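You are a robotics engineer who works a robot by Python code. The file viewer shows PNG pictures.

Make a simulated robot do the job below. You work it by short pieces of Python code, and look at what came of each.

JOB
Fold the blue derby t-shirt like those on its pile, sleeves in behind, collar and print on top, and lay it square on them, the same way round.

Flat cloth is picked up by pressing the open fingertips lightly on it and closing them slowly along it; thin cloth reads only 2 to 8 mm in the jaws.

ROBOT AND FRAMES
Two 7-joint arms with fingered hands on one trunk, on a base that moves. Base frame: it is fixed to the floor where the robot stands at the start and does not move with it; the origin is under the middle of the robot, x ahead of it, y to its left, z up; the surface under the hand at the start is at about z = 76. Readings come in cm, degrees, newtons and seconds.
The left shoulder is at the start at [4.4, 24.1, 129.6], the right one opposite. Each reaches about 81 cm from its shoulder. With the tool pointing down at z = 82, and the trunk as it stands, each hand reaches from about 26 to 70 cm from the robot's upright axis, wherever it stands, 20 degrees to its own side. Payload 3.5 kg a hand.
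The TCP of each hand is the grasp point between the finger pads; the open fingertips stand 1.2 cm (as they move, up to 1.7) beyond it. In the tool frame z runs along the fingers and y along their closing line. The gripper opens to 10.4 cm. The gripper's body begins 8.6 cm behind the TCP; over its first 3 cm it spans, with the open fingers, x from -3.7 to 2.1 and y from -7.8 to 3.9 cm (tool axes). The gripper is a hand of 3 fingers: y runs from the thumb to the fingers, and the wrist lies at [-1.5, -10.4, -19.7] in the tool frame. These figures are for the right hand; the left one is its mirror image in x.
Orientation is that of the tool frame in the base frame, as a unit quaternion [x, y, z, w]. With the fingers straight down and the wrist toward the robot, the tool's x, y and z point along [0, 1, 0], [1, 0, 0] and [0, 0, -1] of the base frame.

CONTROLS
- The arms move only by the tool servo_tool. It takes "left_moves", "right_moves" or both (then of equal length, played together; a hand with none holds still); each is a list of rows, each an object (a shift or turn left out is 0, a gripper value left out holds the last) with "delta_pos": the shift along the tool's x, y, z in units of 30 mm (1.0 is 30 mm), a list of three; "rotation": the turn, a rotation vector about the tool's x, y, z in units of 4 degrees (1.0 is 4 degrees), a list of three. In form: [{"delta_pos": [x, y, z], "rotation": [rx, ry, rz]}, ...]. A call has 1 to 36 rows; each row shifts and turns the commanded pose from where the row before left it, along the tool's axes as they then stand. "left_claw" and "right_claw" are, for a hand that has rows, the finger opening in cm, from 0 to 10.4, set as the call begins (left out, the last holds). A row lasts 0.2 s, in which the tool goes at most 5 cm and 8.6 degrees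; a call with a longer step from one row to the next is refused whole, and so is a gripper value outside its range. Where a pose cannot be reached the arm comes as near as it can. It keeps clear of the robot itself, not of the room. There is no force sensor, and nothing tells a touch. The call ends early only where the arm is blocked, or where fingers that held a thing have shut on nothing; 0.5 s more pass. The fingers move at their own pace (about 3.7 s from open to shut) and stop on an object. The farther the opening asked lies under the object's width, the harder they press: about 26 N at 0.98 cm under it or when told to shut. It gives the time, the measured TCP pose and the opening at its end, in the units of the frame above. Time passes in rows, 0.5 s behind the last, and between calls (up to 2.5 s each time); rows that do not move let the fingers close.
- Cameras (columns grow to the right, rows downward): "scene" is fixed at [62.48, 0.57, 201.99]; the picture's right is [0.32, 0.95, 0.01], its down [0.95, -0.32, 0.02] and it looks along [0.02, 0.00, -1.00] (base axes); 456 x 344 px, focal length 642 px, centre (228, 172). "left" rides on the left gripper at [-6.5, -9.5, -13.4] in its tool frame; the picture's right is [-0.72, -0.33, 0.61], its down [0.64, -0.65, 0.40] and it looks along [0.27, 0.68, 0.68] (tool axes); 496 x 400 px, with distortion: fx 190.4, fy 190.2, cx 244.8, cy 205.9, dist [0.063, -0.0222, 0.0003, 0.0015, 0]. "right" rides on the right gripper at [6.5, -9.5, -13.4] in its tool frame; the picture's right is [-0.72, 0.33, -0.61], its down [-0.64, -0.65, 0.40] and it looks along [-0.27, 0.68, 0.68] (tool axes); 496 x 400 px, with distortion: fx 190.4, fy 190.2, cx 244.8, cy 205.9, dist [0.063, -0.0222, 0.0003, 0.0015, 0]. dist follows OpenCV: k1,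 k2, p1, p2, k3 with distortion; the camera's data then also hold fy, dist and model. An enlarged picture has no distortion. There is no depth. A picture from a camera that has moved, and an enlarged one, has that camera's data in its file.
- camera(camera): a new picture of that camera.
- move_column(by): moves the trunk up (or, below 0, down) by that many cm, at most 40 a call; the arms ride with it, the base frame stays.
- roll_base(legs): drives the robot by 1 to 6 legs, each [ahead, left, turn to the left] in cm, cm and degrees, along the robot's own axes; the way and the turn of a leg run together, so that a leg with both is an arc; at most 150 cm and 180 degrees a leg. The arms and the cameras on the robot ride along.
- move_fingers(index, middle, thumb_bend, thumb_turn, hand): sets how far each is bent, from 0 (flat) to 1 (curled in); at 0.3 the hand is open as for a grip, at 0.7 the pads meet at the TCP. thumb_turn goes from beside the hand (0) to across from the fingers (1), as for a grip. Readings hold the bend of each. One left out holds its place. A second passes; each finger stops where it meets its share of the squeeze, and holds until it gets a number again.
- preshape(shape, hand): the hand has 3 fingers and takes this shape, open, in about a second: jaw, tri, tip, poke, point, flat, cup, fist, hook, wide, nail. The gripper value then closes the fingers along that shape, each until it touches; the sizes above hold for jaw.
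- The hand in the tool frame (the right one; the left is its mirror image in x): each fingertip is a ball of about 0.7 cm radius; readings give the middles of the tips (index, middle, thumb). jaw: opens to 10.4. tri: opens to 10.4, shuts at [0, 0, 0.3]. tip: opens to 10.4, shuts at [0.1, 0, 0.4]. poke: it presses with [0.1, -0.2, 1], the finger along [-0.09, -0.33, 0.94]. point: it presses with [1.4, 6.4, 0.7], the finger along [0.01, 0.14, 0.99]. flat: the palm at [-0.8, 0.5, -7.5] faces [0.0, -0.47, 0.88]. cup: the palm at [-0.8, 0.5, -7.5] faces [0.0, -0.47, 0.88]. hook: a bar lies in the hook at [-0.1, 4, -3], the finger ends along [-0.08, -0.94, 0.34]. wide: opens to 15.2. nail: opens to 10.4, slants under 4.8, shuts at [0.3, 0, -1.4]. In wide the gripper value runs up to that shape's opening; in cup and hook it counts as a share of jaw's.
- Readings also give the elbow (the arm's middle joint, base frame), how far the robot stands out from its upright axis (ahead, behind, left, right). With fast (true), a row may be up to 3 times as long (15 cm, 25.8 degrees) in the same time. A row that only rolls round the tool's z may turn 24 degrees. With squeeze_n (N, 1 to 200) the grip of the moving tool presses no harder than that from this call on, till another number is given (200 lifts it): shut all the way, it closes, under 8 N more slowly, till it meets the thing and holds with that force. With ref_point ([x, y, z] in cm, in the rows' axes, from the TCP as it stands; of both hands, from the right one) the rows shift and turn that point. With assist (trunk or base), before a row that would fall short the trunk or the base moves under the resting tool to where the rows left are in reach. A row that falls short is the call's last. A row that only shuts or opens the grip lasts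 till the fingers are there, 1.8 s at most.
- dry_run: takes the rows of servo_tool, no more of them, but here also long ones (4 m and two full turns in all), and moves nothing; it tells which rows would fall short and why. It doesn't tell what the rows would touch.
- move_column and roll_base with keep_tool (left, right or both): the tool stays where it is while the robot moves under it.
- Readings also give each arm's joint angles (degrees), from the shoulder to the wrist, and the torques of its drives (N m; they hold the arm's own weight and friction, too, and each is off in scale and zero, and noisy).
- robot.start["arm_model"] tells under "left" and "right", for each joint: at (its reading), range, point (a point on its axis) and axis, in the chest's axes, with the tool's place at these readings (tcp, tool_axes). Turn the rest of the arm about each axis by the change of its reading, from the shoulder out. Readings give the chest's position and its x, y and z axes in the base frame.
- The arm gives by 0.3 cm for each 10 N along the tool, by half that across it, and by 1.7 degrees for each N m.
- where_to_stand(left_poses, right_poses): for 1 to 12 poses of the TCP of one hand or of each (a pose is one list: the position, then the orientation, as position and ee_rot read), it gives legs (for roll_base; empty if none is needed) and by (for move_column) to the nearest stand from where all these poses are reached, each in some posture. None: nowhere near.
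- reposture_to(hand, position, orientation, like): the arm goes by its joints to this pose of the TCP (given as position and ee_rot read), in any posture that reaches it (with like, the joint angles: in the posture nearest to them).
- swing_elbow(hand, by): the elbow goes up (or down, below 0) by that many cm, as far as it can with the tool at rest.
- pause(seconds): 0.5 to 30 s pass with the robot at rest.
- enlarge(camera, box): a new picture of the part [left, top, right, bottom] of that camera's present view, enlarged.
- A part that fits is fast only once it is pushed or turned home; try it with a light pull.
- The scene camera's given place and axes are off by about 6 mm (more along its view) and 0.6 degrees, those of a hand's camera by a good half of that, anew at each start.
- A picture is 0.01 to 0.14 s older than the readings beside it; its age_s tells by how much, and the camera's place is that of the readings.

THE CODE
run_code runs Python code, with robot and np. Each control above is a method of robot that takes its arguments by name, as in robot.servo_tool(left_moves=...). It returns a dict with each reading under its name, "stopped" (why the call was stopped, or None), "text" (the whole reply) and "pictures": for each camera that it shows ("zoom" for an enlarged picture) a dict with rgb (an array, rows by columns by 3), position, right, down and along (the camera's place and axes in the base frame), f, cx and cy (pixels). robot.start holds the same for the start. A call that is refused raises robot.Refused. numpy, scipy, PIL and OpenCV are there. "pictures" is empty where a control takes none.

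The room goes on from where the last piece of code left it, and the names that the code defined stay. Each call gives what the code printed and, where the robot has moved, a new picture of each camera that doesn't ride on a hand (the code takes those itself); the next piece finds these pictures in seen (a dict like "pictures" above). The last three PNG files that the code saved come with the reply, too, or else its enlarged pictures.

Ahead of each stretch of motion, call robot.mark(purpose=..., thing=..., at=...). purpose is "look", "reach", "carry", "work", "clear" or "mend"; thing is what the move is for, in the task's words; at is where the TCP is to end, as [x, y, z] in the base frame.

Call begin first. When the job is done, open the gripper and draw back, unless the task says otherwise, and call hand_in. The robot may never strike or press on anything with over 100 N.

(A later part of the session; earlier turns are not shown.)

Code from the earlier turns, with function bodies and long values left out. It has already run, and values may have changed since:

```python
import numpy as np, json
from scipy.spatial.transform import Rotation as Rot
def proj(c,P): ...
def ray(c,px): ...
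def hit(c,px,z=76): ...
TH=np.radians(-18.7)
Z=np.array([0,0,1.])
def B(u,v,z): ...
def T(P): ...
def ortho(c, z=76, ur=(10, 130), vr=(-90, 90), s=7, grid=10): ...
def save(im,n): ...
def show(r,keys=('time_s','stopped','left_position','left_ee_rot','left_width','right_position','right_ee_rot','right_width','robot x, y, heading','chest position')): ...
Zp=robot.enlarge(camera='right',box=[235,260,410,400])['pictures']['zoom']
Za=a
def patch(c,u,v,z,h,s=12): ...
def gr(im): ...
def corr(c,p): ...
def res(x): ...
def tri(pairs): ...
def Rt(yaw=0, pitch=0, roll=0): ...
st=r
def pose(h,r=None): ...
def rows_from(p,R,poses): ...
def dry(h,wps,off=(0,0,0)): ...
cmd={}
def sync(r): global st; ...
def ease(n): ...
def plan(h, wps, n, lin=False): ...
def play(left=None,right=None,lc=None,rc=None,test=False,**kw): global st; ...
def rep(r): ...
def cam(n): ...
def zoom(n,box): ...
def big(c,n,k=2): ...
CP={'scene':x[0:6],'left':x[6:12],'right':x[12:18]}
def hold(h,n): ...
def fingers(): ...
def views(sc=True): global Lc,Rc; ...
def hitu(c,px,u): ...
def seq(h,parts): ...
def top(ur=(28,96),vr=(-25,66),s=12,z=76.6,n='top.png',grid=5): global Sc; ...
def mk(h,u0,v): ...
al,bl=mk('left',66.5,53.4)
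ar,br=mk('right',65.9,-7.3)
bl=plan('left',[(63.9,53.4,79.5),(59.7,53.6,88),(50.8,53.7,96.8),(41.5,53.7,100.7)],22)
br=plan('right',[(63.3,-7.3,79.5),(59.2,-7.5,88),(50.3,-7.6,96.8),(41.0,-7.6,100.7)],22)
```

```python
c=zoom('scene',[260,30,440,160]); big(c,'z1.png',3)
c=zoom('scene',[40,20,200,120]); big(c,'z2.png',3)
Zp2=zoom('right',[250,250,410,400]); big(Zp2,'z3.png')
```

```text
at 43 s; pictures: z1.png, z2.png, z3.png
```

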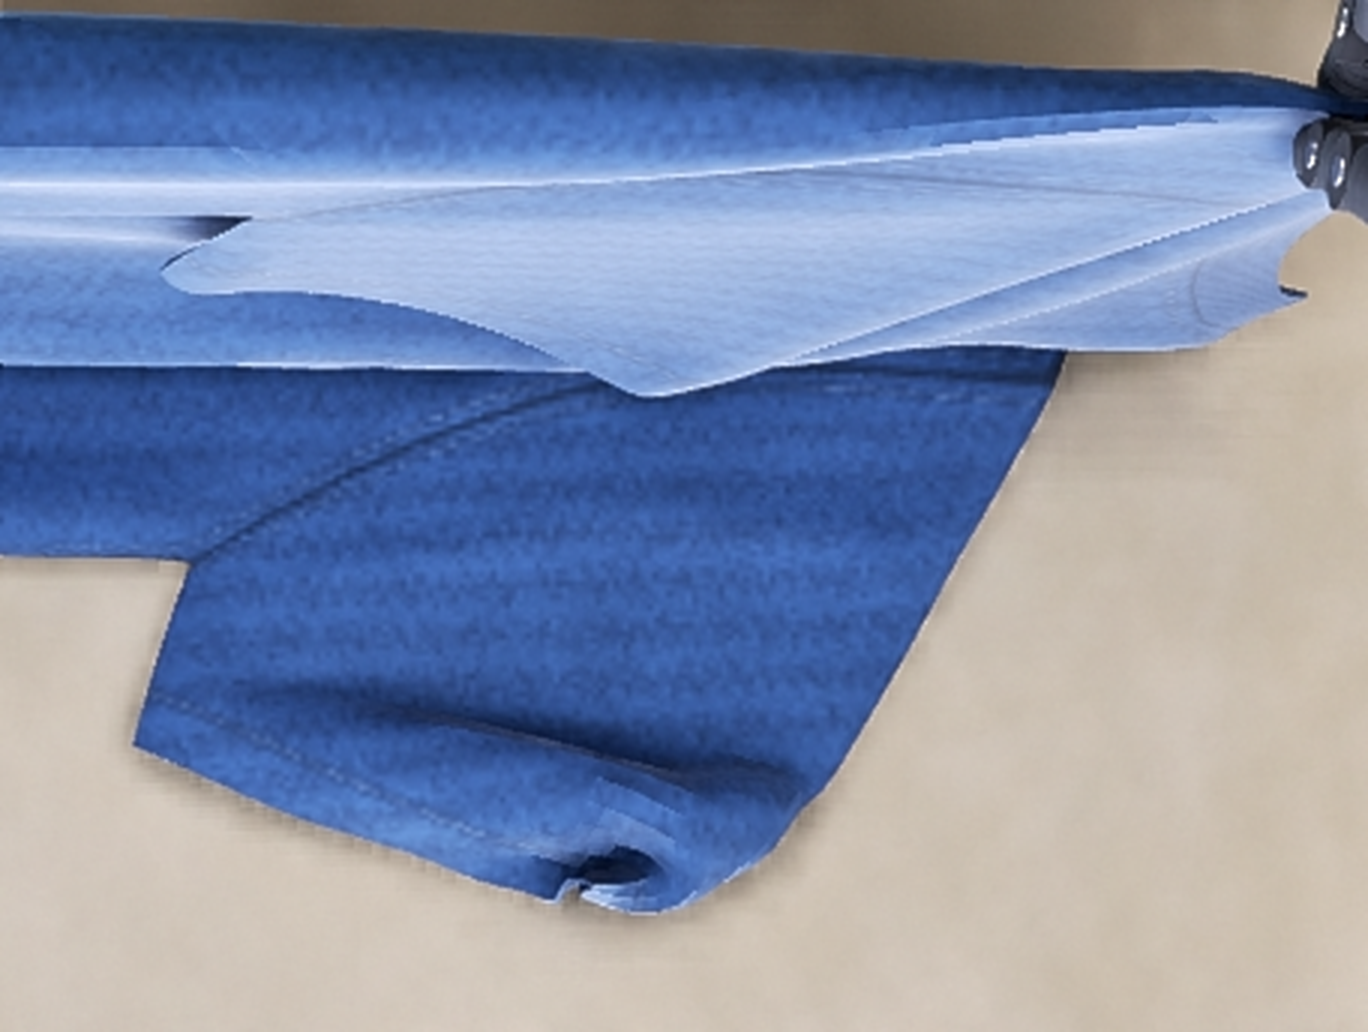

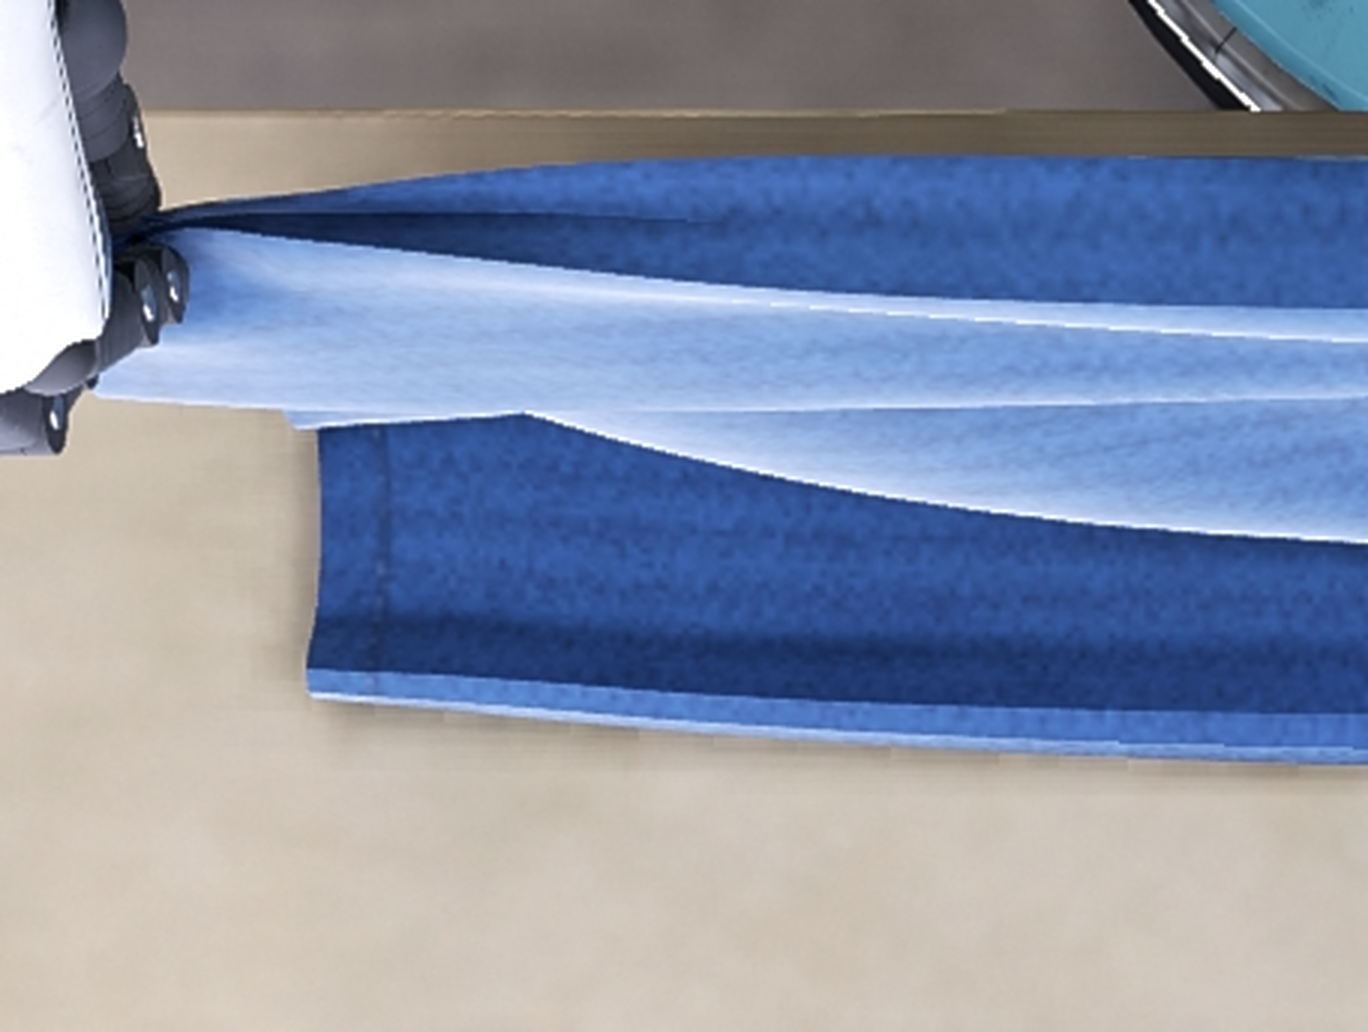

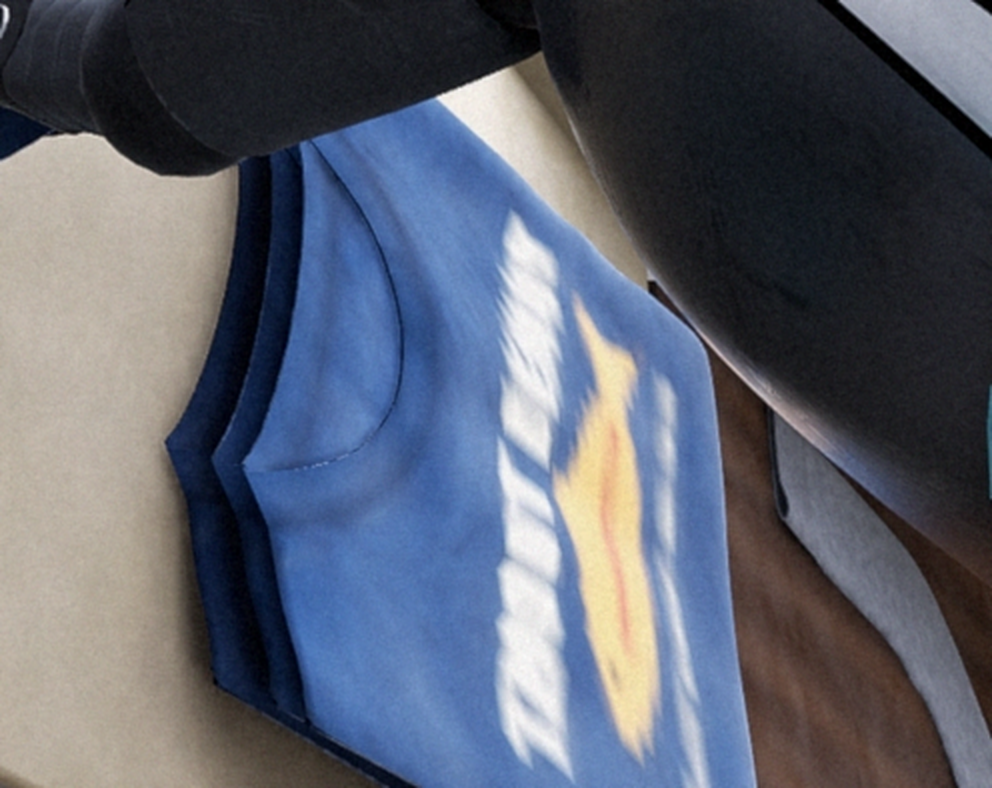

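```python
wp=[(43.7,98.2,0),(48.3,92.7,0),(53,86.8,-2),(58.5,82,-4),(64.6,78.7,-6)]
pl=plan('left',[(u,53.7,z,0,p) for u,z,p in wp],22); pr=plan('right',[(u-0.5,-7.6,z,0,p) for u,z,p in wp],22)
t=play(pl,pr,test=True)
if 'short' not in t:
    robot.mark(purpose='work',thing='blue derby t-shirt, fold far side and sleeve under',at=B(64.6,53.7,78.7).round(1).tolist())
    play(pl,pr); views(); top(); fingers()
```

```text
every row is in reach
left fingertips at the last pose, as now bent (base frame): [[78.4, 29.5, 78.3], [79.1, 31.2, 78.3], [77.2, 30.5, 78.5]]
right fingertips at the last pose, as now bent (base frame): [[58.7, -27.3, 78.3], [58.3, -28.9, 78.2], [57.1, -27.4, 78.4]]
t 47.4 stopped None
left [64.58 53.7  78.8 ] err [-0.02  0.    0.1 ] 0.3 w 0.0 [[-0.68, 0.3, 0.52], [1.23, 0.32, 0.34], [0.05, -1.19, 0.39]] [0.7, 0.71, 0.69, 1.0]
   q [47.1, 14.4, -23.3, 32.7, 27.5, -41.8, -0.4] tq [14.64, 2.95, 1.68, 4.52, -0.12, 0.46, 0.06]
right [64.1  -7.61 78.7 ] err [ 0.   -0.01  0.  ] 0.2 w 0.0 [[0.58, 0.26, 0.41], [-0.99, 0.37, 0.49], [-0.03, -1.27, 0.42]] [0.7, 0.71, 0.68, 1.0]
   q [46.4, 17.6, -30.1, 35.7, 32.1, -41.8, 3.1] tq [14.42, 2.68, 1.76, 4.41, 0.01, 0.58, -0.09]
at 48 s; pictures: scene, hands.png, top.png, lr.png
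```

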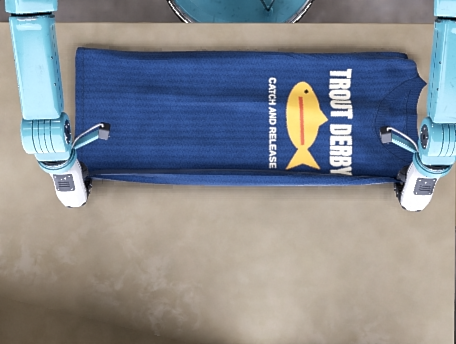

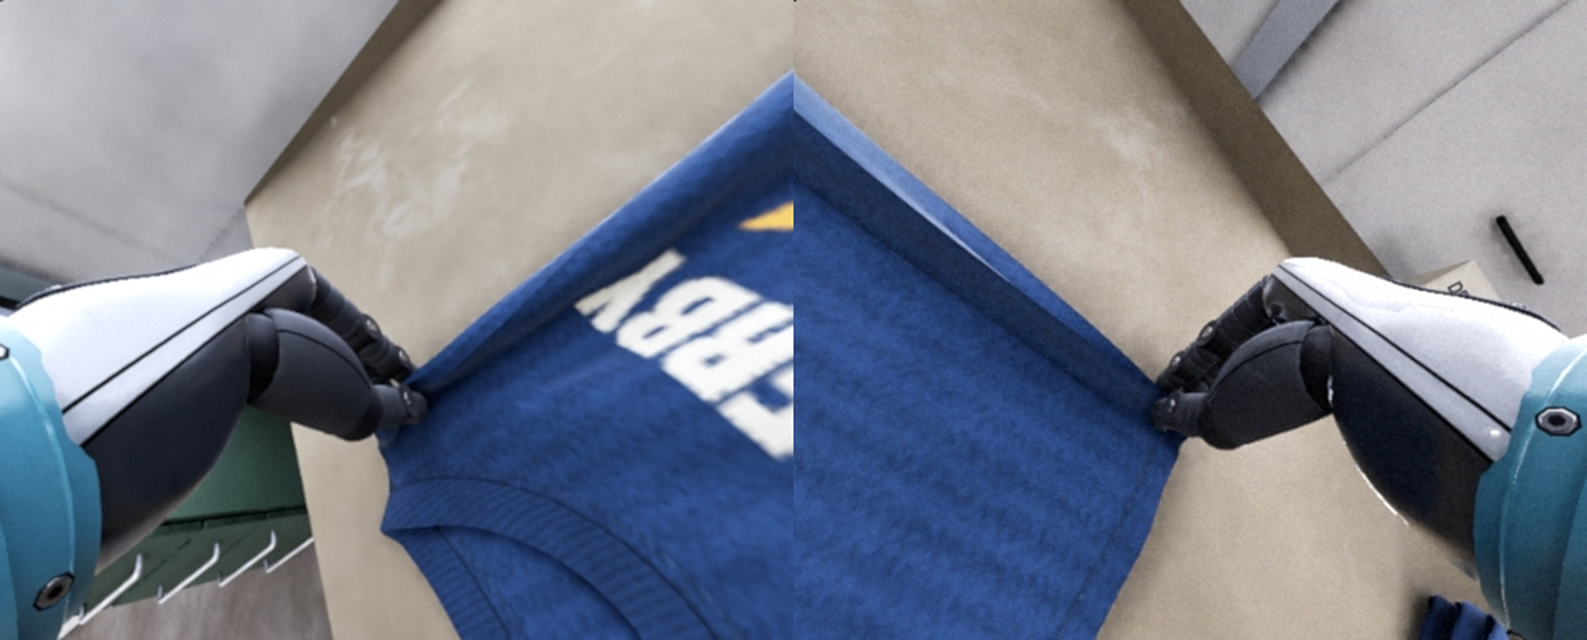

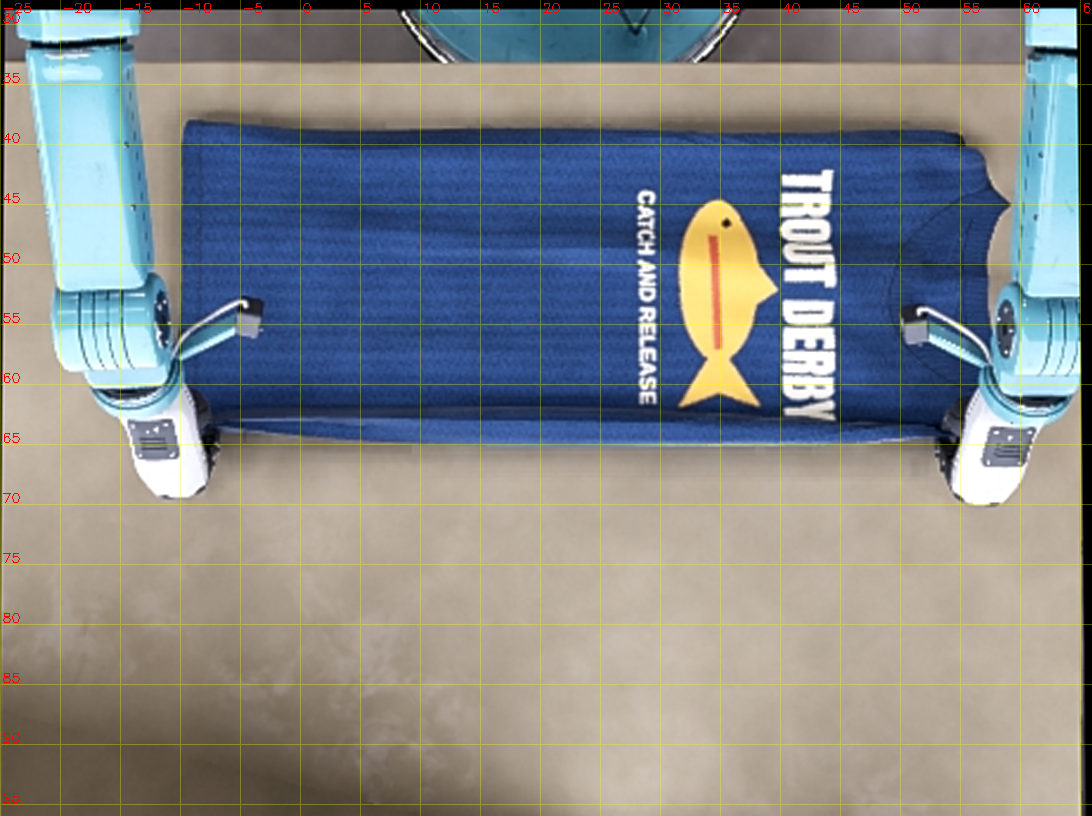

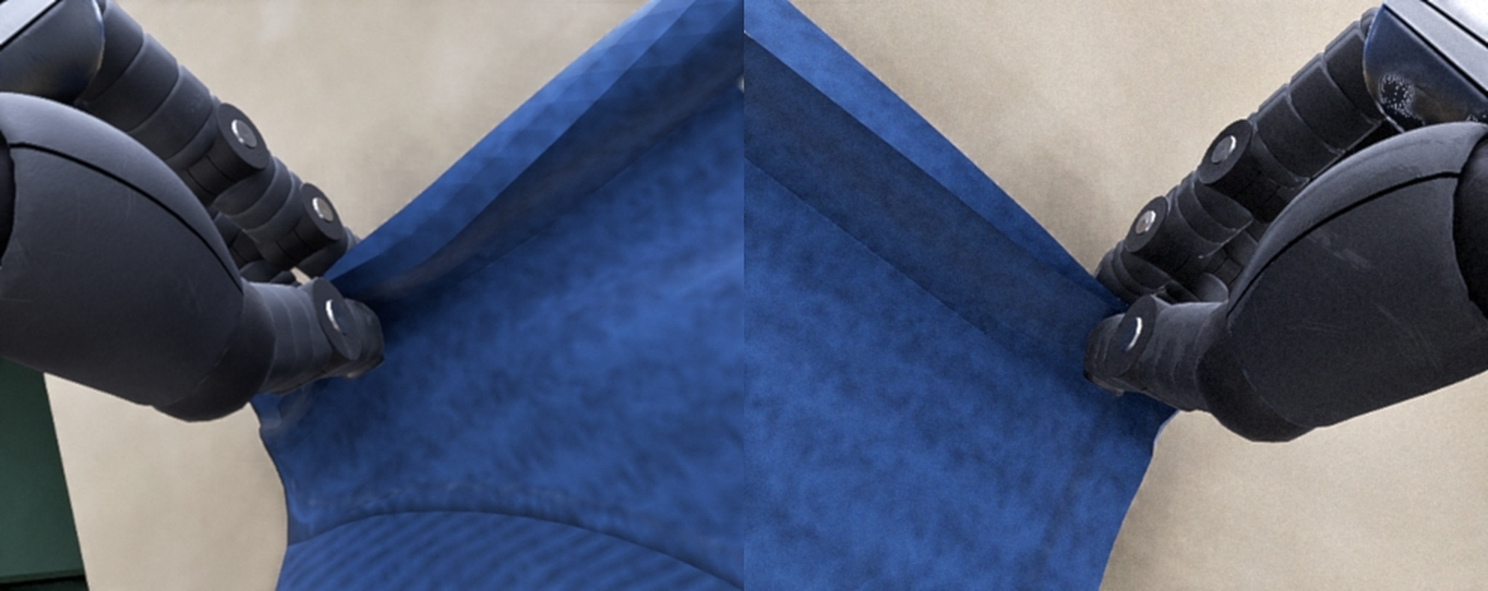

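```python
pl=seq('left',[([(66.4,53.7,79.2,0,-2)],10,True),([(66.4,53.7,83,0,0),(65,53.7,87,0,0)],7,False)])
pr=seq('right',[([(65.9,-7.6,79.2,0,-2)],10,True),([(65.9,-7.6,83,0,0),(64.5,-7.6,87,0,0)],7,False)])
t=play(pl,pr,test=True)
if 'short' not in t:
    robot.mark(purpose='clear',thing='blue derby t-shirt, far fold',at=B(65,53.7,87).round(1).tolist())
    play(pl,pr,6.0,6.0); views(); top()
```

```text
every row is in reach
left fingertips at the last pose, as now bent (base frame): [[78.8, 29.2, 86.7], [79.5, 31.0, 86.7], [77.6, 30.4, 86.7]]
right fingertips at the last pose, as now bent (base frame): [[59.1, -27.5, 86.6], [58.7, -29.0, 86.5], [57.4, -27.5, 86.6]]
t 51.6 stopped None
left [64.96 53.72 87.04] err [-0.04  0.02  0.04] 0.2 w 5.85 [[-0.59, 3.72, 0.39], [1.18, 3.67, 0.36], [0.02, -3.82, 0.3]] [0.47, 0.47, 0.48, 1.0]
   q [39.0, 21.7, -21.0, 63.6, 23.8, -56.2, 9.3] tq [13.49, 3.61, 3.2, 4.67, 0.12, 0.5, 0.0]
right [64.54 -7.64 87.  ] err [ 0.04 -0.04 -0.  ] 0.2 w 5.97 [[0.67, 3.77, 0.38], [-1.08, 3.61, 0.46], [-0.06, -3.81, 0.31]] [0.47, 0.47, 0.47, 1.0]
   q [39.7, 26.1, -27.4, 64.9, 27.8, -54.8, 13.5] tq [12.83, 4.05, 2.96, 5.24, 0.0, 0.47, 0.01]
at 52 s; pictures: scene, hands.png, top.png
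```

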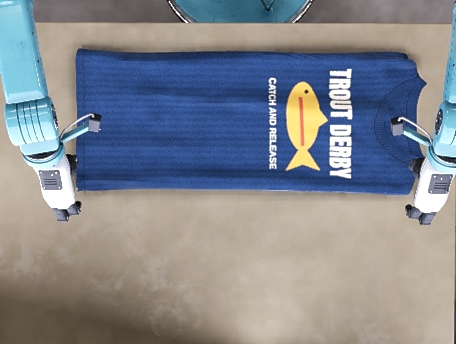

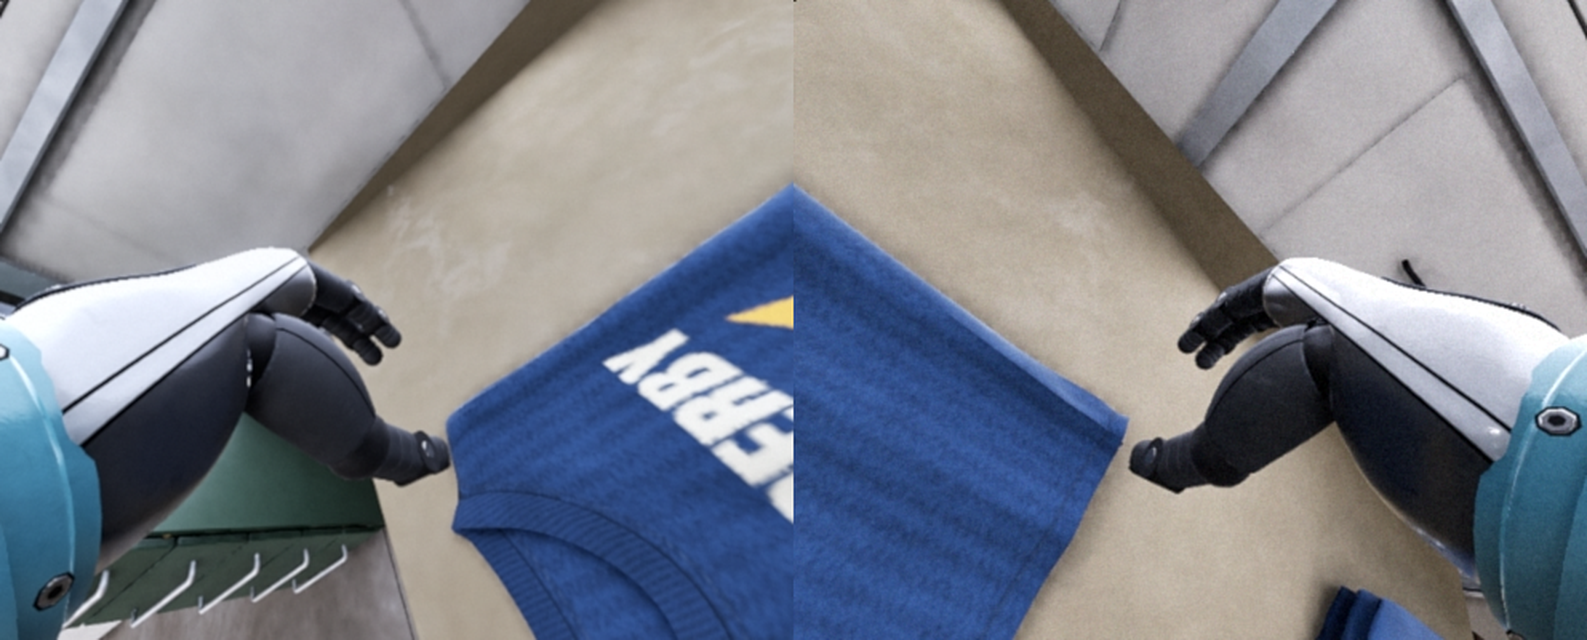

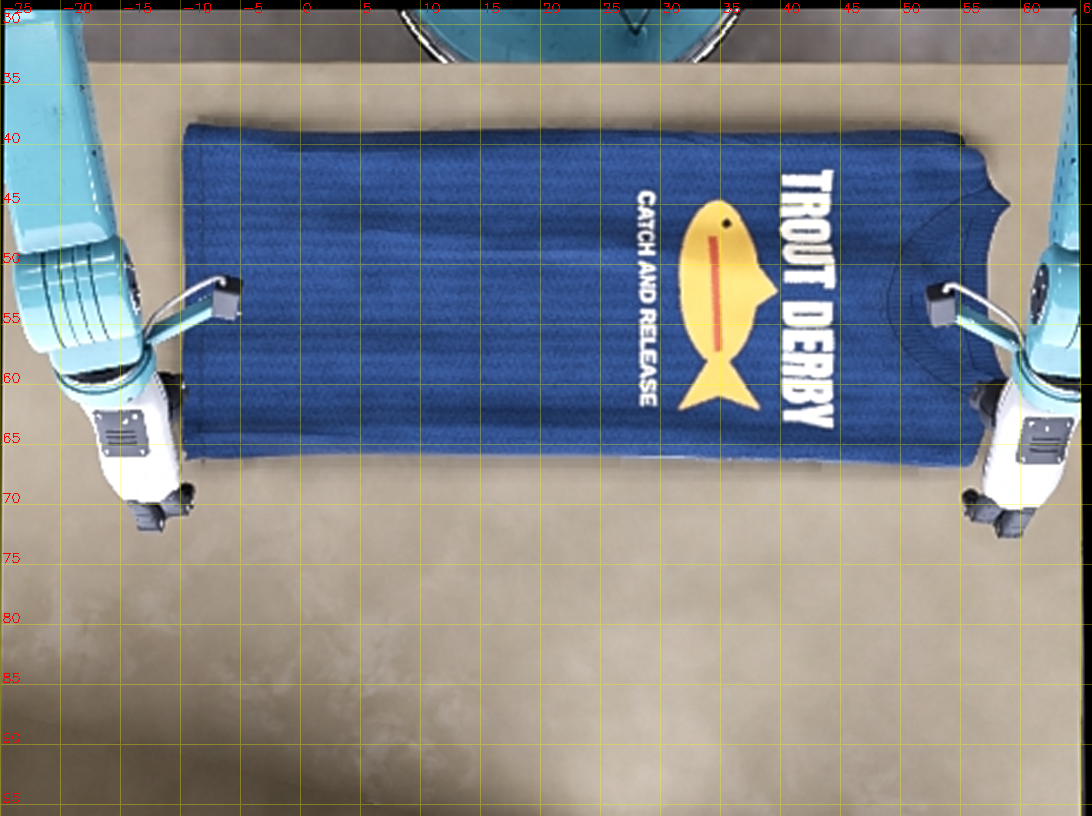

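```python
Zp1=corr(Zp,CP['right']); Zac=corr(Za,CP['right'])
def tri2(*pairs):
    P=tri(pairs); return T(P).round(2),[np.round(proj(c,P)-px,1).tolist() for c,px in pairs]
h=lambda x,y:np.array([x/2-.25,y/2-.25])
print('top collar near',tri2((Zp1,h(151,486)),(Zp2,h(244,465))))
print('mid collar near',tri2((Zp1,h(118,474)),(Zp2,h(213,455))))
print('bot collar near',tri2((Zp1,h(62,457)),(Zp2,h(165,441))))
print('bot sh near',tri2((Zp1,h(107,768)),(Zp2,h(215,683))))
print('Y',tri2((Zp1,h(517,172)),(Zp2,h(514,209))))
print('tail',tri2((Zp1,h(590,270)),(Zp2,h(576,295))))
for z in (81,81.5,82):
    print(z,[T(hit(Zp2,h(*p),z)).round(1)[:2].tolist() for p in [(244,465),(308,722),(405,785),(705,345),(730,560),(755,780),(436,98),(514,209),(553,483)]], T(hit(Zac,(239,247),z)).round(1))
save(ortho(Zp2,z=81.4,ur=(30,75),vr=(-80,-25),s=16,grid=5),'o_r.png')
AM=robot.start['arm_model']
def fk(hh,q):
    m=AM[hh]; p=np.array(m['tcp']); Rm=np.array(m['tool_axes']).T; el=np.array(m['point'][3])
    for i in range(6,-1,-1):
        Q=Rot.from_rotvec(np.array(m['axis'][i])*np.radians(q[i]-m['at'][i])).as_matrix(); o=np.array(m['point'][i])
        p=o+Q@(p-o); Rm=Q@Rm
        if i<3: el=o+Q@(el-o)
    return p,Rm,el
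for hh in ('left','right'):
    p,Rm,el=fk(hh,st[hh+'_joint angles']); C=np.array(st['chest axes']).T
    print(T(np.array(st['chest position'])+C@p).round(1),T(st[hh+'_position']).round(1))
print(st['stands out'],st['robot x, y, heading'],T(np.r_[st['robot x, y, heading'][:2],0]))
```

```text
top collar near (array([ 44.44, -35.41,  79.67]), [[0.2, 0.9], [-0.2, -0.7]])
mid collar near (array([ 44.77, -35.61,  77.7 ]), [[0.0, 0.2], [-0.1, -0.1]])
bot collar near (array([ 44.81, -34.68,  75.76]), [[-0.1, -0.4], [0.0, 0.3]])
bot sh near (array([ 38.19, -38.8 ,  76.77]), [[0.1, 0.4], [-0.2, -0.3]])
Y (array([ 63.13, -50.15,  81.28]), [[-0.0, -0.0], [-0.0, 0.0]])
tail (array([ 60.93, -54.86,  81.86]), [[0.2, 1.7], [-0.2, -1.4]])
81 [[43.9, -34.1], [37.9, -39.3], [37.7, -44.7], [65.4, -70.0], [54.2, -70.3], [45.3, -70.5], [65.8, -43.4], [63.4, -50.6], [51.4, -54.1]] [ 65.4 -38.8  81. ]
81.5 [[43.7, -33.6], [37.8, -38.7], [37.6, -44.1], [64.8, -68.9], [53.9, -69.2], [45.1, -69.4], [65.3, -42.7], [62.9, -49.8], [51.1, -53.3]] [ 65.  -38.1  81.5]
82 [[43.5, -33.1], [37.7, -38.1], [37.6, -43.4], [64.3, -67.9], [53.6, -68.2], [44.9, -68.4], [64.8, -42.1], [62.4, -49.1], [50.8, -52.5]] [ 64.5 -37.5  82. ]
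[65.  53.8 87. ] [65.  53.7 87. ]
[64.5 -7.7 87. ] [64.5 -7.6 87. ]
[68.0, 24.0, 41.0, 43.0] [11.09, 20.68, -18.9] [ 3.87428533 23.14390661  0.        ]
at 52 s; pictures: o_r.png
```

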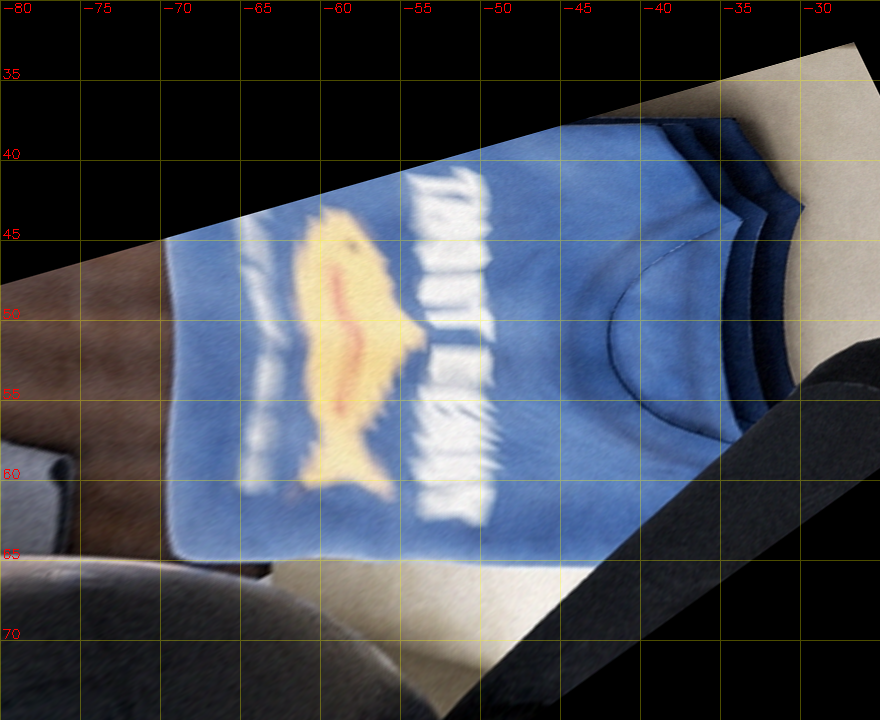

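```python
def basepose(r=None):
    r=r or st; x,y,hd=r['robot x, y, heading']; t=T([x,y,0]); return t[0],t[1],hd-np.degrees(TH)
def tocur(w,cand):
    # pose w (u,v,z,yaw,pitch_about..) as it would be relative to a base at cand=(ub,vb,a,dz), re-expressed at the present base
    ub,vb,a,dz=cand; u0,v0,a0=basepose()
    Q=Rot.from_rotvec(Z*np.radians(a0-a))
    p=Q.apply(B(w[0]-ub,w[1]-vb,0))+B(u0,v0,w[2]-dz)
    return p,Q*Rt(*w[3:])
def dry2(wl,wr,cl):
    args={}
    for hh,ws in (('left',wl),('right',wr)):
        args[hh+'_moves']=rows_from(*pose(hh),[tocur(w,c) for w,c in zip(ws,cl)])
    t=robot.dry_run(**args)['text']; return '\n'.join(l for l in t.split('\n') if 'fingertips' not in l)
def scen(ub,a,d0,d1,dz0,dz1,dz2,yl=-90,yr=90):
    vb0=23.6-d0; vb1=-67-d1
    wl=[];wr=[];cl=[]
    def add(v,z,c,tilt=0,dv=(0,0),f=1):
        wl.append((42.2,v+dv[0],z,yl*f,tilt*np.sign(yl))); wr.append((62.9,v+dv[1],z,yr*f,tilt*np.sign(yr))); cl.append(c)
    c0=(ub,vb0,a,dz0)
    add(23.6,87,c0,0,(18,-18),0.4); add(23.6,85,c0,0,(8,-8),0.8); add(23.6,82,c0); add(23.6,77.2,c0)
    for f in (0.25,0.5,0.75,1):
        add(23.6+f*((-29-vb1)-d0),77.2+f*39,(ub,vb0,a,dz0+f*(dz1-dz0)))
    for f in (0,0.2,0.4,0.6,0.8,1):
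        add(-29-38*f,113-29.5*f,(ub,vb1,a,dz1+(dz2-dz1)*f),15*f)
    return dry2(wl,wr,cl)
for args in [(9,10,-8,-25,-8,0,0),(9,15,-8,-22,0,0,0),(9,20,-5,-20,0,0,0),(9,20,-5,-20,0,8,8),(9,45,15,0,0,0,0,90,90),(9,45,15,0,0,8,8,90,90)]:
    print(args); print(scen(*args))
```

```text
(9, 10, -8, -25, -8, 0, 0)
left hand would fall short: row 14 (row 14: joint 2 at its end (1 is at the shoulder); short by 9.5 cm and 3.0 degrees; no clear posture reaches the last pose from here; it does with the base 0.0 cm ahead and -10.0 to the left; with assist the robot looks for a place from which the rows are in reach)
(9, 15, -8, -22, 0, 0, 0)
left hand would fall short: row 14 (row 14: joint 2 at its end (1 is at the shoulder); short by 9.0 cm and 3.0 degrees; no clear posture reaches the last pose from here; it does with the base 0.0 cm ahead and -10.0 to the left; with assist the robot looks for a place from which the rows are in reach)
(9, 20, -5, -20, 0, 0, 0)
left hand would fall short: row 14 (row 14: joint 2 at its end (1 is at the shoulder); short by 9.7 cm and 3.0 degrees; no clear posture reaches the last pose from here; it does with the base 0.0 cm ahead and -10.0 to the left; with assist the robot looks for a place from which the rows are in reach)
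(9, 20, -5, -20, 0, 8, 8)
left hand would fall short: row 13, 14 (row 13: the arm would meet the robot's body; short by 3.3 cm and 1.0 degrees; no clear posture reaches the last pose from here; it does with the base 0.0 cm ahead and -10.0 to the left and the trunk moved by -15.0; with assist the robot looks for a place from which the rows are in reach)
right hand would fall short: row 14 (row 14: the arm is stretched; short by 1.2 cm and 0.0 degrees; the last pose is in reach with the trunk moved by -10.0 cm; with assist the robot looks for a place from which the rows are in reach)
(9, 45, 15, 0, 0, 0, 0, 90, 90)
left hand would fall short: row 3, 4, 5, 12, 13, 14 (row 3: the arm would meet the robot's body; short by 3.8 cm and 8.0 degrees; no clear posture reaches the last pose from here; it does with the base -21.2 cm ahead and -21.2 to the left and the trunk moved by -15.0; with assist the robot looks for a place from which the rows are in reach)
(9, 45, 15, 0, 0, 8, 8, 90, 90)
left hand would fall short: row 3, 4, 5, 12, 13, 14 (row 3: the arm would meet the robot's body; short by 3.8 cm and 8.0 degrees; no clear posture reaches the last pose from here; it does with the base 0.0 cm ahead and -30.0 to the left; with assist the robot looks for a place from which the rows are in reach)
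at 52 s; pictures: scene
```

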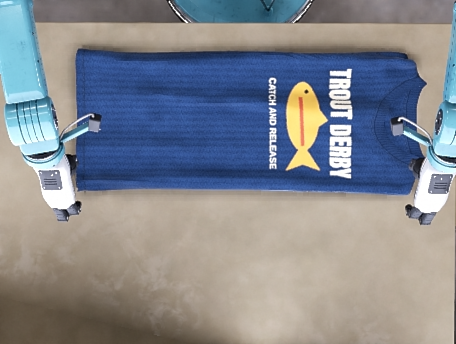

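```python
def scen(ub,a,d0,d1,dz0,dz1,dz2,vs=-40,tl=15,tr=15):
    vb0=23.6-d0; vb1=-67-d1
    wl=[];wr=[];cl=[]
    def add(v,z,c,tilt=0,dv=(0,0),f=1,du=0):
        wl.append((42.2+du,v+dv[0],z,-90*f,-tl*tilt)); wr.append((62.9,v+dv[1],z,90*f,tr*tilt)); cl.append(c)
    c0=(ub,vb0,a,dz0)
    add(23.6,87,c0,0,(18,-18),0.4,12); add(23.6,85,c0,0,(8,-8),0.8,4); add(23.6,82,c0); add(23.6,77.2,c0)
    for f in (0.25,0.5,0.75,1):
        add(23.6+f*((vs-vb1)-d0),77.2+f*35,(ub,vb0,a,dz0+f*(dz1-dz0)))
    for f in (0,0.2,0.4,0.6,0.8,1):
        add(vs+(-67-vs)*f,109.5-26*f,(ub,vb1,a,dz1+(dz2-dz1)*f),f)
    return dry2(wl,wr,cl)
for args in [(9,10,-5,-13,0,0,0),(9,10,-5,-17,0,0,0),(9,5,-5,-17,0,0,0),(9,5,-5,-17,-6,-6,-6),(9,0,-5,-20,-8,-8,-8),(7,10,-5,-15,-6,-6,-6),(9,10,0,-15,-4,-4,-4),(9,10,0,-20,-4,-4,-4,-40,0,10)]:
    print(args); print(scen(*args))
```

```text
(9, 10, -5, -13, 0, 0, 0)
every row is in reach
(9, 10, -5, -17, 0, 0, 0)
left hand would fall short: row 14 (row 14: joint 2 at its end (1 is at the shoulder); short by 2.5 cm and 1.0 degrees; the last pose is in reach with the trunk moved by -10.0 cm; with assist the robot looks for a place from which the rows are in reach)
(9, 5, -5, -17, 0, 0, 0)
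right hand would fall short: row 4 (row 4: the arm is stretched; short by 1.8 cm and 0.0 degrees; another posture of the arm reaches the last pose; with assist the robot looks for a place from which the rows are in reach)
(9, 5, -5, -17, -6, -6, -6)
every row is in reach
(9, 0, -5, -20, -8, -8, -8)
every row is in reach
(7, 10, -5, -15, -6, -6, -6)
every row is in reach
(9, 10, 0, -15, -4, -4, -4)
every row is in reach
(9, 10, 0, -20, -4, -4, -4, -40, 0, 10)
every row is in reach
at 52 s; pictures: scene
```

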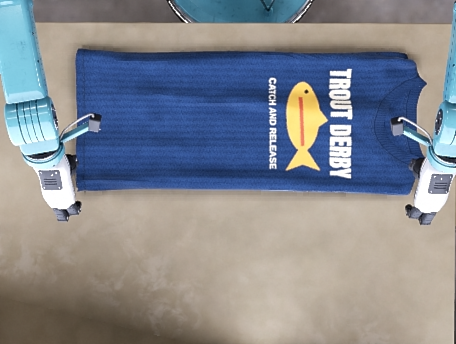

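```python
print(scen(9,5,-7,-19,-8,-8,-8,-40,10,15))
def goto(u,v,a,**kw):
    u0,v0,a0=basepose(); c,s=np.cos(np.radians(a0)),np.sin(np.radians(a0)); du,dv=u-u0,v-v0
    r=robot.roll_base(legs=[[float(c*du+s*dv),float(-s*du+c*dv),float(a-a0)]],**kw); sync(r); print('base',np.round(basepose(),2),r['stopped']); return r
robot.mark(purpose='reach',thing='blue derby t-shirt, middle of both folded edges',at=B(62.8,23.6,82).round(1).tolist())
r=goto(9,30.6,5); rep(r)
pl=plan('left',[(54,43,90,-40),(42.4,23.6,90,-90)],20); pr=plan('right',[(66,12,89,48),(62.6,23.6,90,90)],20)
t=play(pl,pr,test=True)
if 'short' not in t:
    play(pl,pr)
    r=robot.move_column(by=-8); sync(r); rep(r); print(T(r['chest position']),r['chest axes'],r['stands out'])
    views(); top()
```

```text
every row is in reach
base [ 8.39 30.85  5.1 ] None
t 53.2 stopped None
left [66.82 66.64 87.1 ] err [0. 0. 0.] 0.0 w 5.85 [[-0.59, 3.72, 0.39], [1.18, 3.67, 0.36], [0.02, -3.82, 0.3]] [0.47, 0.47, 0.48, 1.0]
   q [39.1, 21.6, -21.1, 63.5, 23.6, -56.2, 9.3] tq [13.74, 3.52, 2.98, 4.68, -0.02, 0.55, 0.07]
right [71.8   5.48 86.98] err [0. 0. 0.] 0.0 w 5.97 [[0.67, 3.77, 0.38], [-1.08, 3.61, 0.46], [-0.06, -3.81, 0.31]] [0.47, 0.47, 0.47, 1.0]
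   q [39.7, 26.1, -27.4, 64.8, 27.9, -54.8, 13.5] tq [13.12, 3.3, 2.91, 5.11, 0.01, 0.57, -0.03]
every row is in reach
left fingertips at the last pose, as now bent (base frame): [[46.0, 5.4, 89.6], [47.6, 4.9, 89.6], [49.0, 12.3, 89.7]]
right fingertips at the last pose, as now bent (base frame): [[67.5, 6.0, 89.6], [69.1, 5.5, 89.6], [65.7, -1.3, 89.7]]
t 57.6 stopped None
left [42.48 23.61 89.99] err [ 0.08  0.01 -0.01] 0.1 w 5.85 [[-0.59, 3.72, 0.39], [1.18, 3.67, 0.36], [0.02, -3.82, 0.3]] [0.47, 0.47, 0.48, 1.0]
   q [35.5, 3.7, -58.5, 92.7, 49.5, -74.2, -32.9] tq [9.94, -4.13, 3.63, 4.54, 0.4, 0.46, 0.07]
right [62.63 23.68 90.01] err [0.03 0.08 0.01] 0.3 w 5.97 [[0.67, 3.77, 0.38], [-1.08, 3.61, 0.46], [-0.06, -3.81, 0.31]] [0.47, 0.47, 0.47, 1.0]
   q [50.9, 18.1, -41.4, 59.4, 73.5, -74.8, -66.2] tq [14.79, 0.42, 3.02, 4.21, 0.52, 0.23, 0.0]
t 59.1 stopped None
left [42.43 23.58 82.12] err [0. 0. 0.] 0.0 w 5.85 [[-0.59, 3.72, 0.39], [1.18, 3.67, 0.36], [0.02, -3.82, 0.3]] [0.47, 0.47, 0.48, 1.0]
   q [39.5, 6.1, -63.0, 96.8, 49.6, -72.3, -27.7] tq [9.45, -4.26, 3.59, 4.14, 0.39, 0.55, 0.01]
right [62.67 23.67 82.12] err [0. 0. 0.] 0.0 w 5.97 [[0.67, 3.77, 0.38], [-1.08, 3.61, 0.46], [-0.06, -3.81, 0.31]] [0.47, 0.47, 0.47, 1.0]
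   q [47.9, 17.4, -33.4, 67.0, 66.6, -79.5, -64.1] tq [13.12, 0.43, 2.57, 4.63, 0.63, 0.26, -0.06]
[ 12.71603619  31.36254651 121.78      ] [[0.9656, -0.2321, -0.1175], [0.2338, 0.9723, 0.0], [0.1143, -0.0275, 0.9931]] [59.0, 24.0, 31.0, 39.0]
at 59 s; pictures: scene, hands.png, top.png
```

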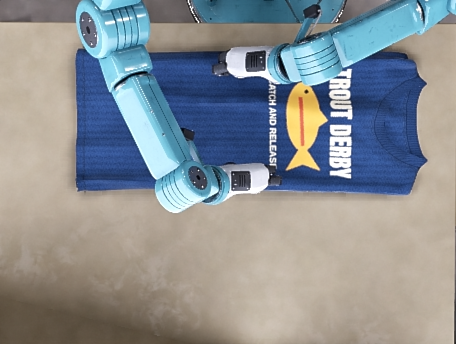

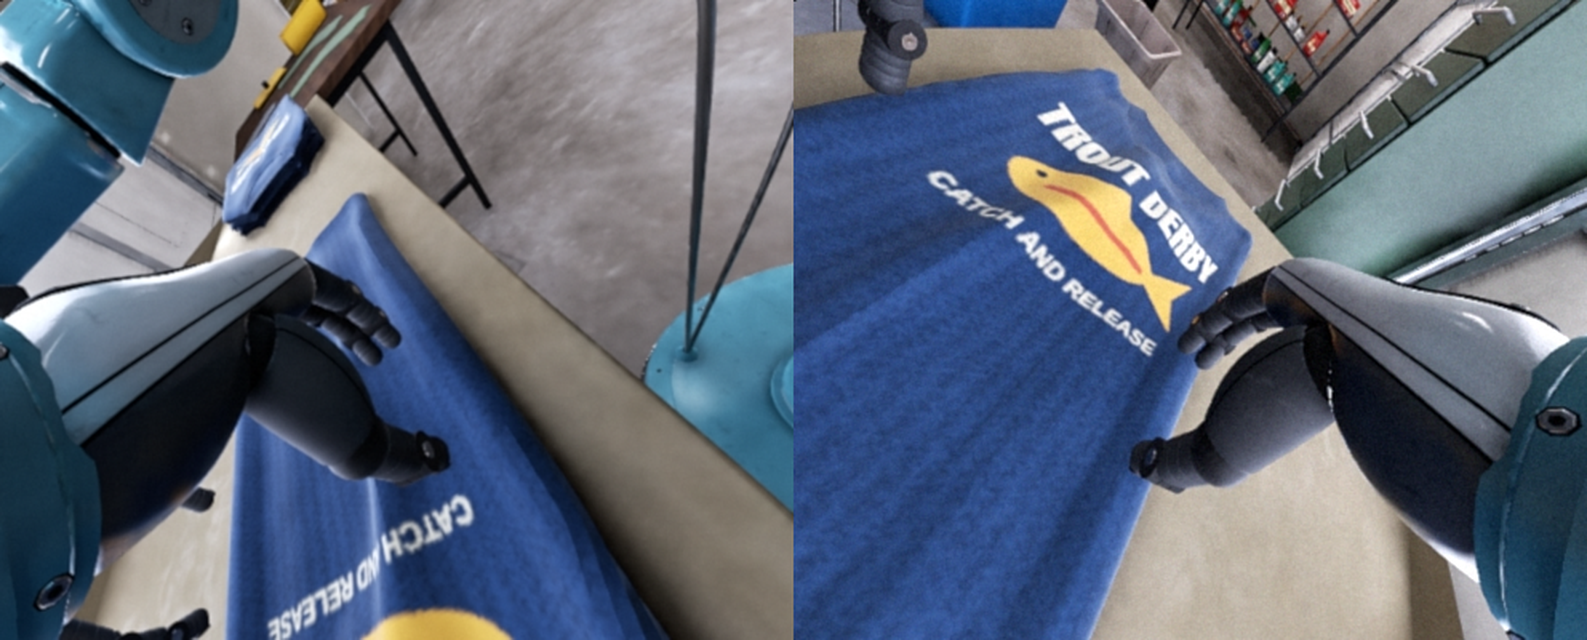

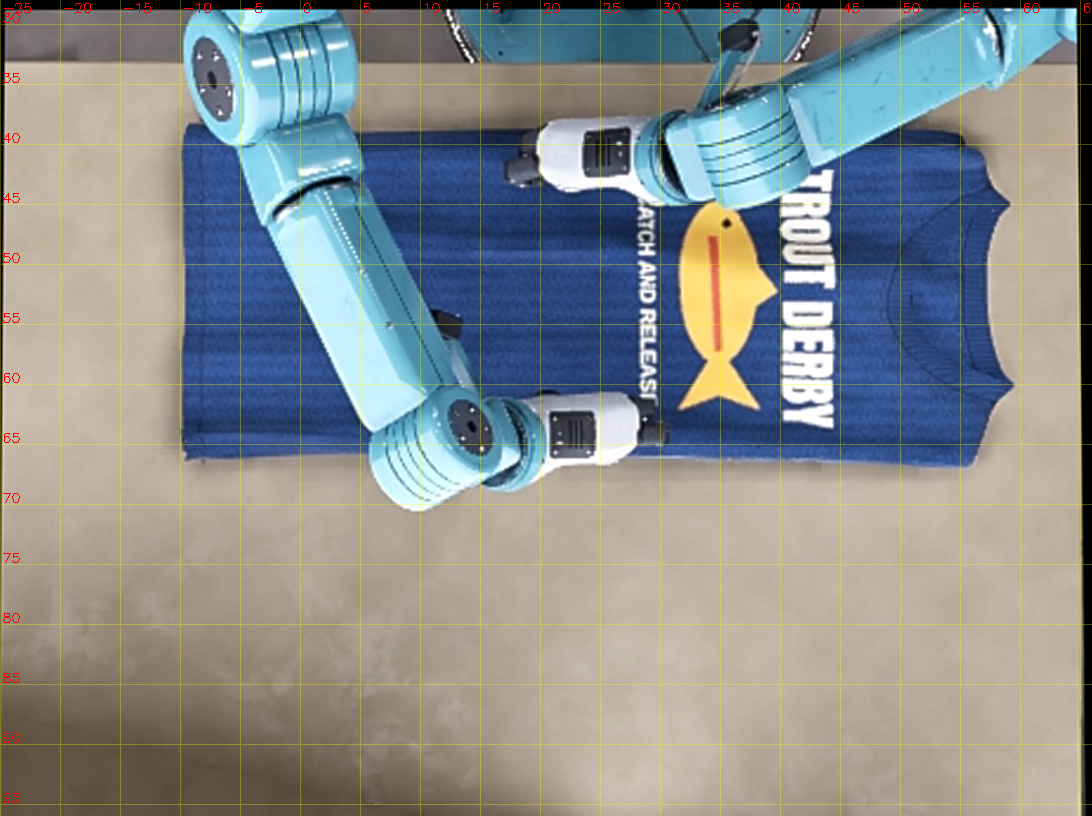

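```python
print('leg foot',T(hit(Lc,(490/1.6,207/1.6),0)).round(1),'leg2',T(hit(Lc,(416/1.6,155/1.6),0)).round(1))
for z in (72,76): print('brown near corner',z,T(hit(Lc,(385/1.6,25/1.6),z)).round(1),'own corner',T(hit(Lc,(318/1.6,97/1.6),76)).round(1))
a=zoom('left',[120,0,330,170]); big(a,'z1.png'); b=zoom('left',[330,0,496,320]); big(b,'z2.png')
for z in (25,30,35): print('rod foot',T(hit(Lc,(688/1.6,352/1.6),z)).round(1),'base rim',T(hit(Lc,(645/1.6,375/1.6),z)).round(1))
```

```text
leg foot [  7.8 -77.8   0. ] leg2 [   8.4 -159.9    0. ]
brown near corner 72 [  9.  -75.3  72. ] own corner [ 33.2 -66.3  76. ]
brown near corner 76 [ 13.6 -56.8  76. ] own corner [ 33.2 -66.3  76. ]
rod foot [16.3 14.9 25. ] base rim [23.6 14.5 25. ]
rod foot [17.7 16.2 30. ] base rim [24.5 15.8 30. ]
rod foot [19.1 17.5 35. ] base rim [25.3 17.1 35. ]
at 59 s; pictures: z1.png, z2.png
```

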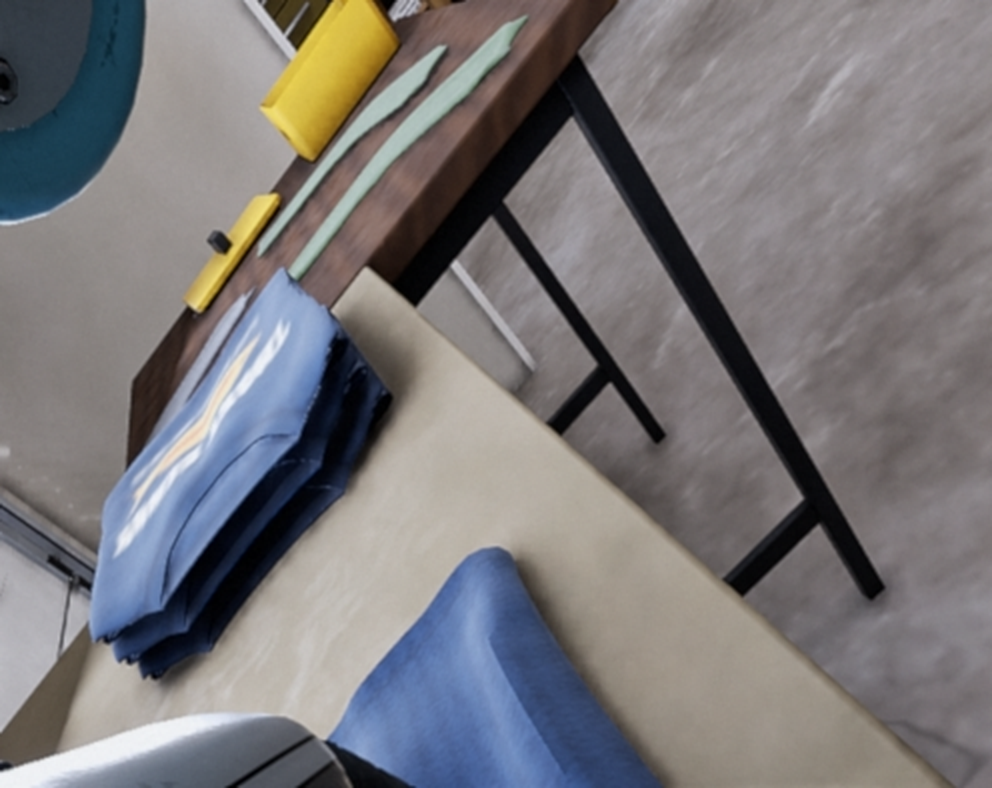

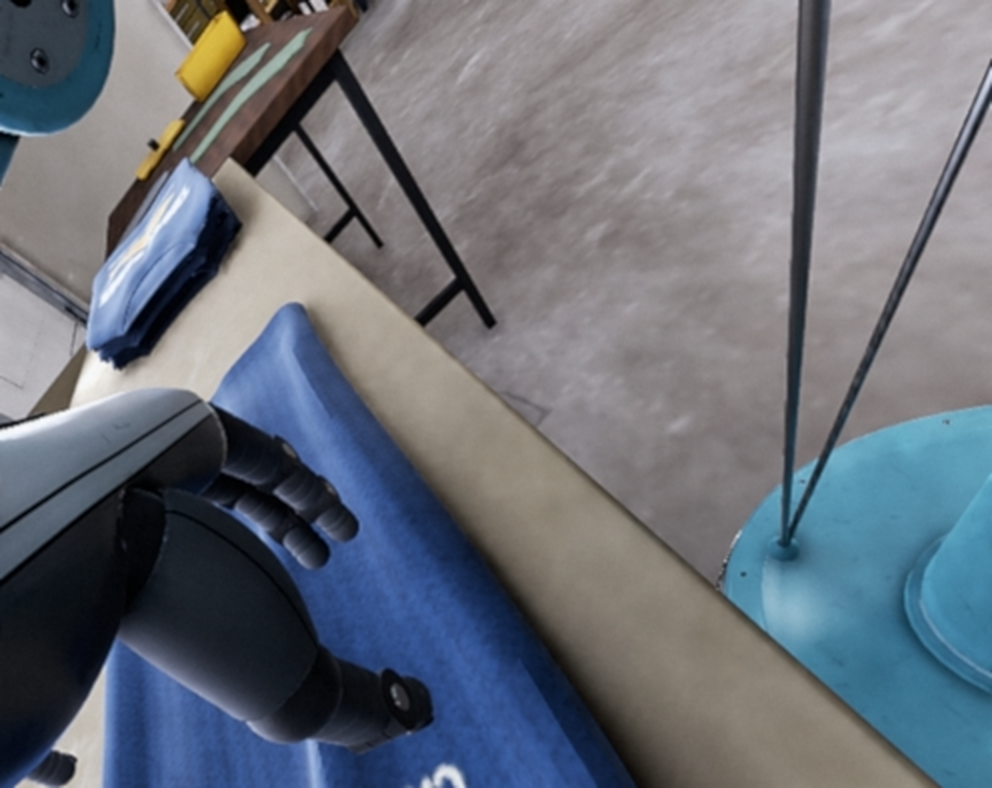

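```python
robot.mark(purpose='reach',thing='blue derby t-shirt, middle of both folded edges',at=B(62.7,23.6,77.4).round(1).tolist())
r=play(plan('left',[(42.3,23.6,77.15,-90)],8),plan('right',[(62.7,23.6,77.15,90)],8)); fingers(); top()
```

```text
t 61.2 stopped None
left [42.36 23.5  77.49] err [ 0.06 -0.1   0.34] 0.4 w 6.03 [[-0.59, 3.72, 0.39], [1.13, 3.62, 0.29], [-0.02, -3.89, 0.29]] [0.47, 0.48, 0.46, 1.0]
   q [36.7, 5.9, -64.6, 89.9, 49.0, -65.4, -33.2] tq [6.36, -1.22, 1.57, 1.34, -0.3, 0.1, -0.09]
right [62.69 23.69 77.44] err [-0.01  0.09  0.29] 0.4 w 5.94 [[0.67, 3.77, 0.38], [-1.12, 3.51, 0.33], [0.15, -3.89, 0.25]] [0.47, 0.48, 0.47, 0.99]
   q [47.0, 14.7, -33.9, 57.5, 66.6, -74.4, -72.2] tq [10.12, 1.7, 1.31, 3.37, -0.23, 0.22, -0.08]
at 61 s; pictures: scene, lr.png, top.png
```

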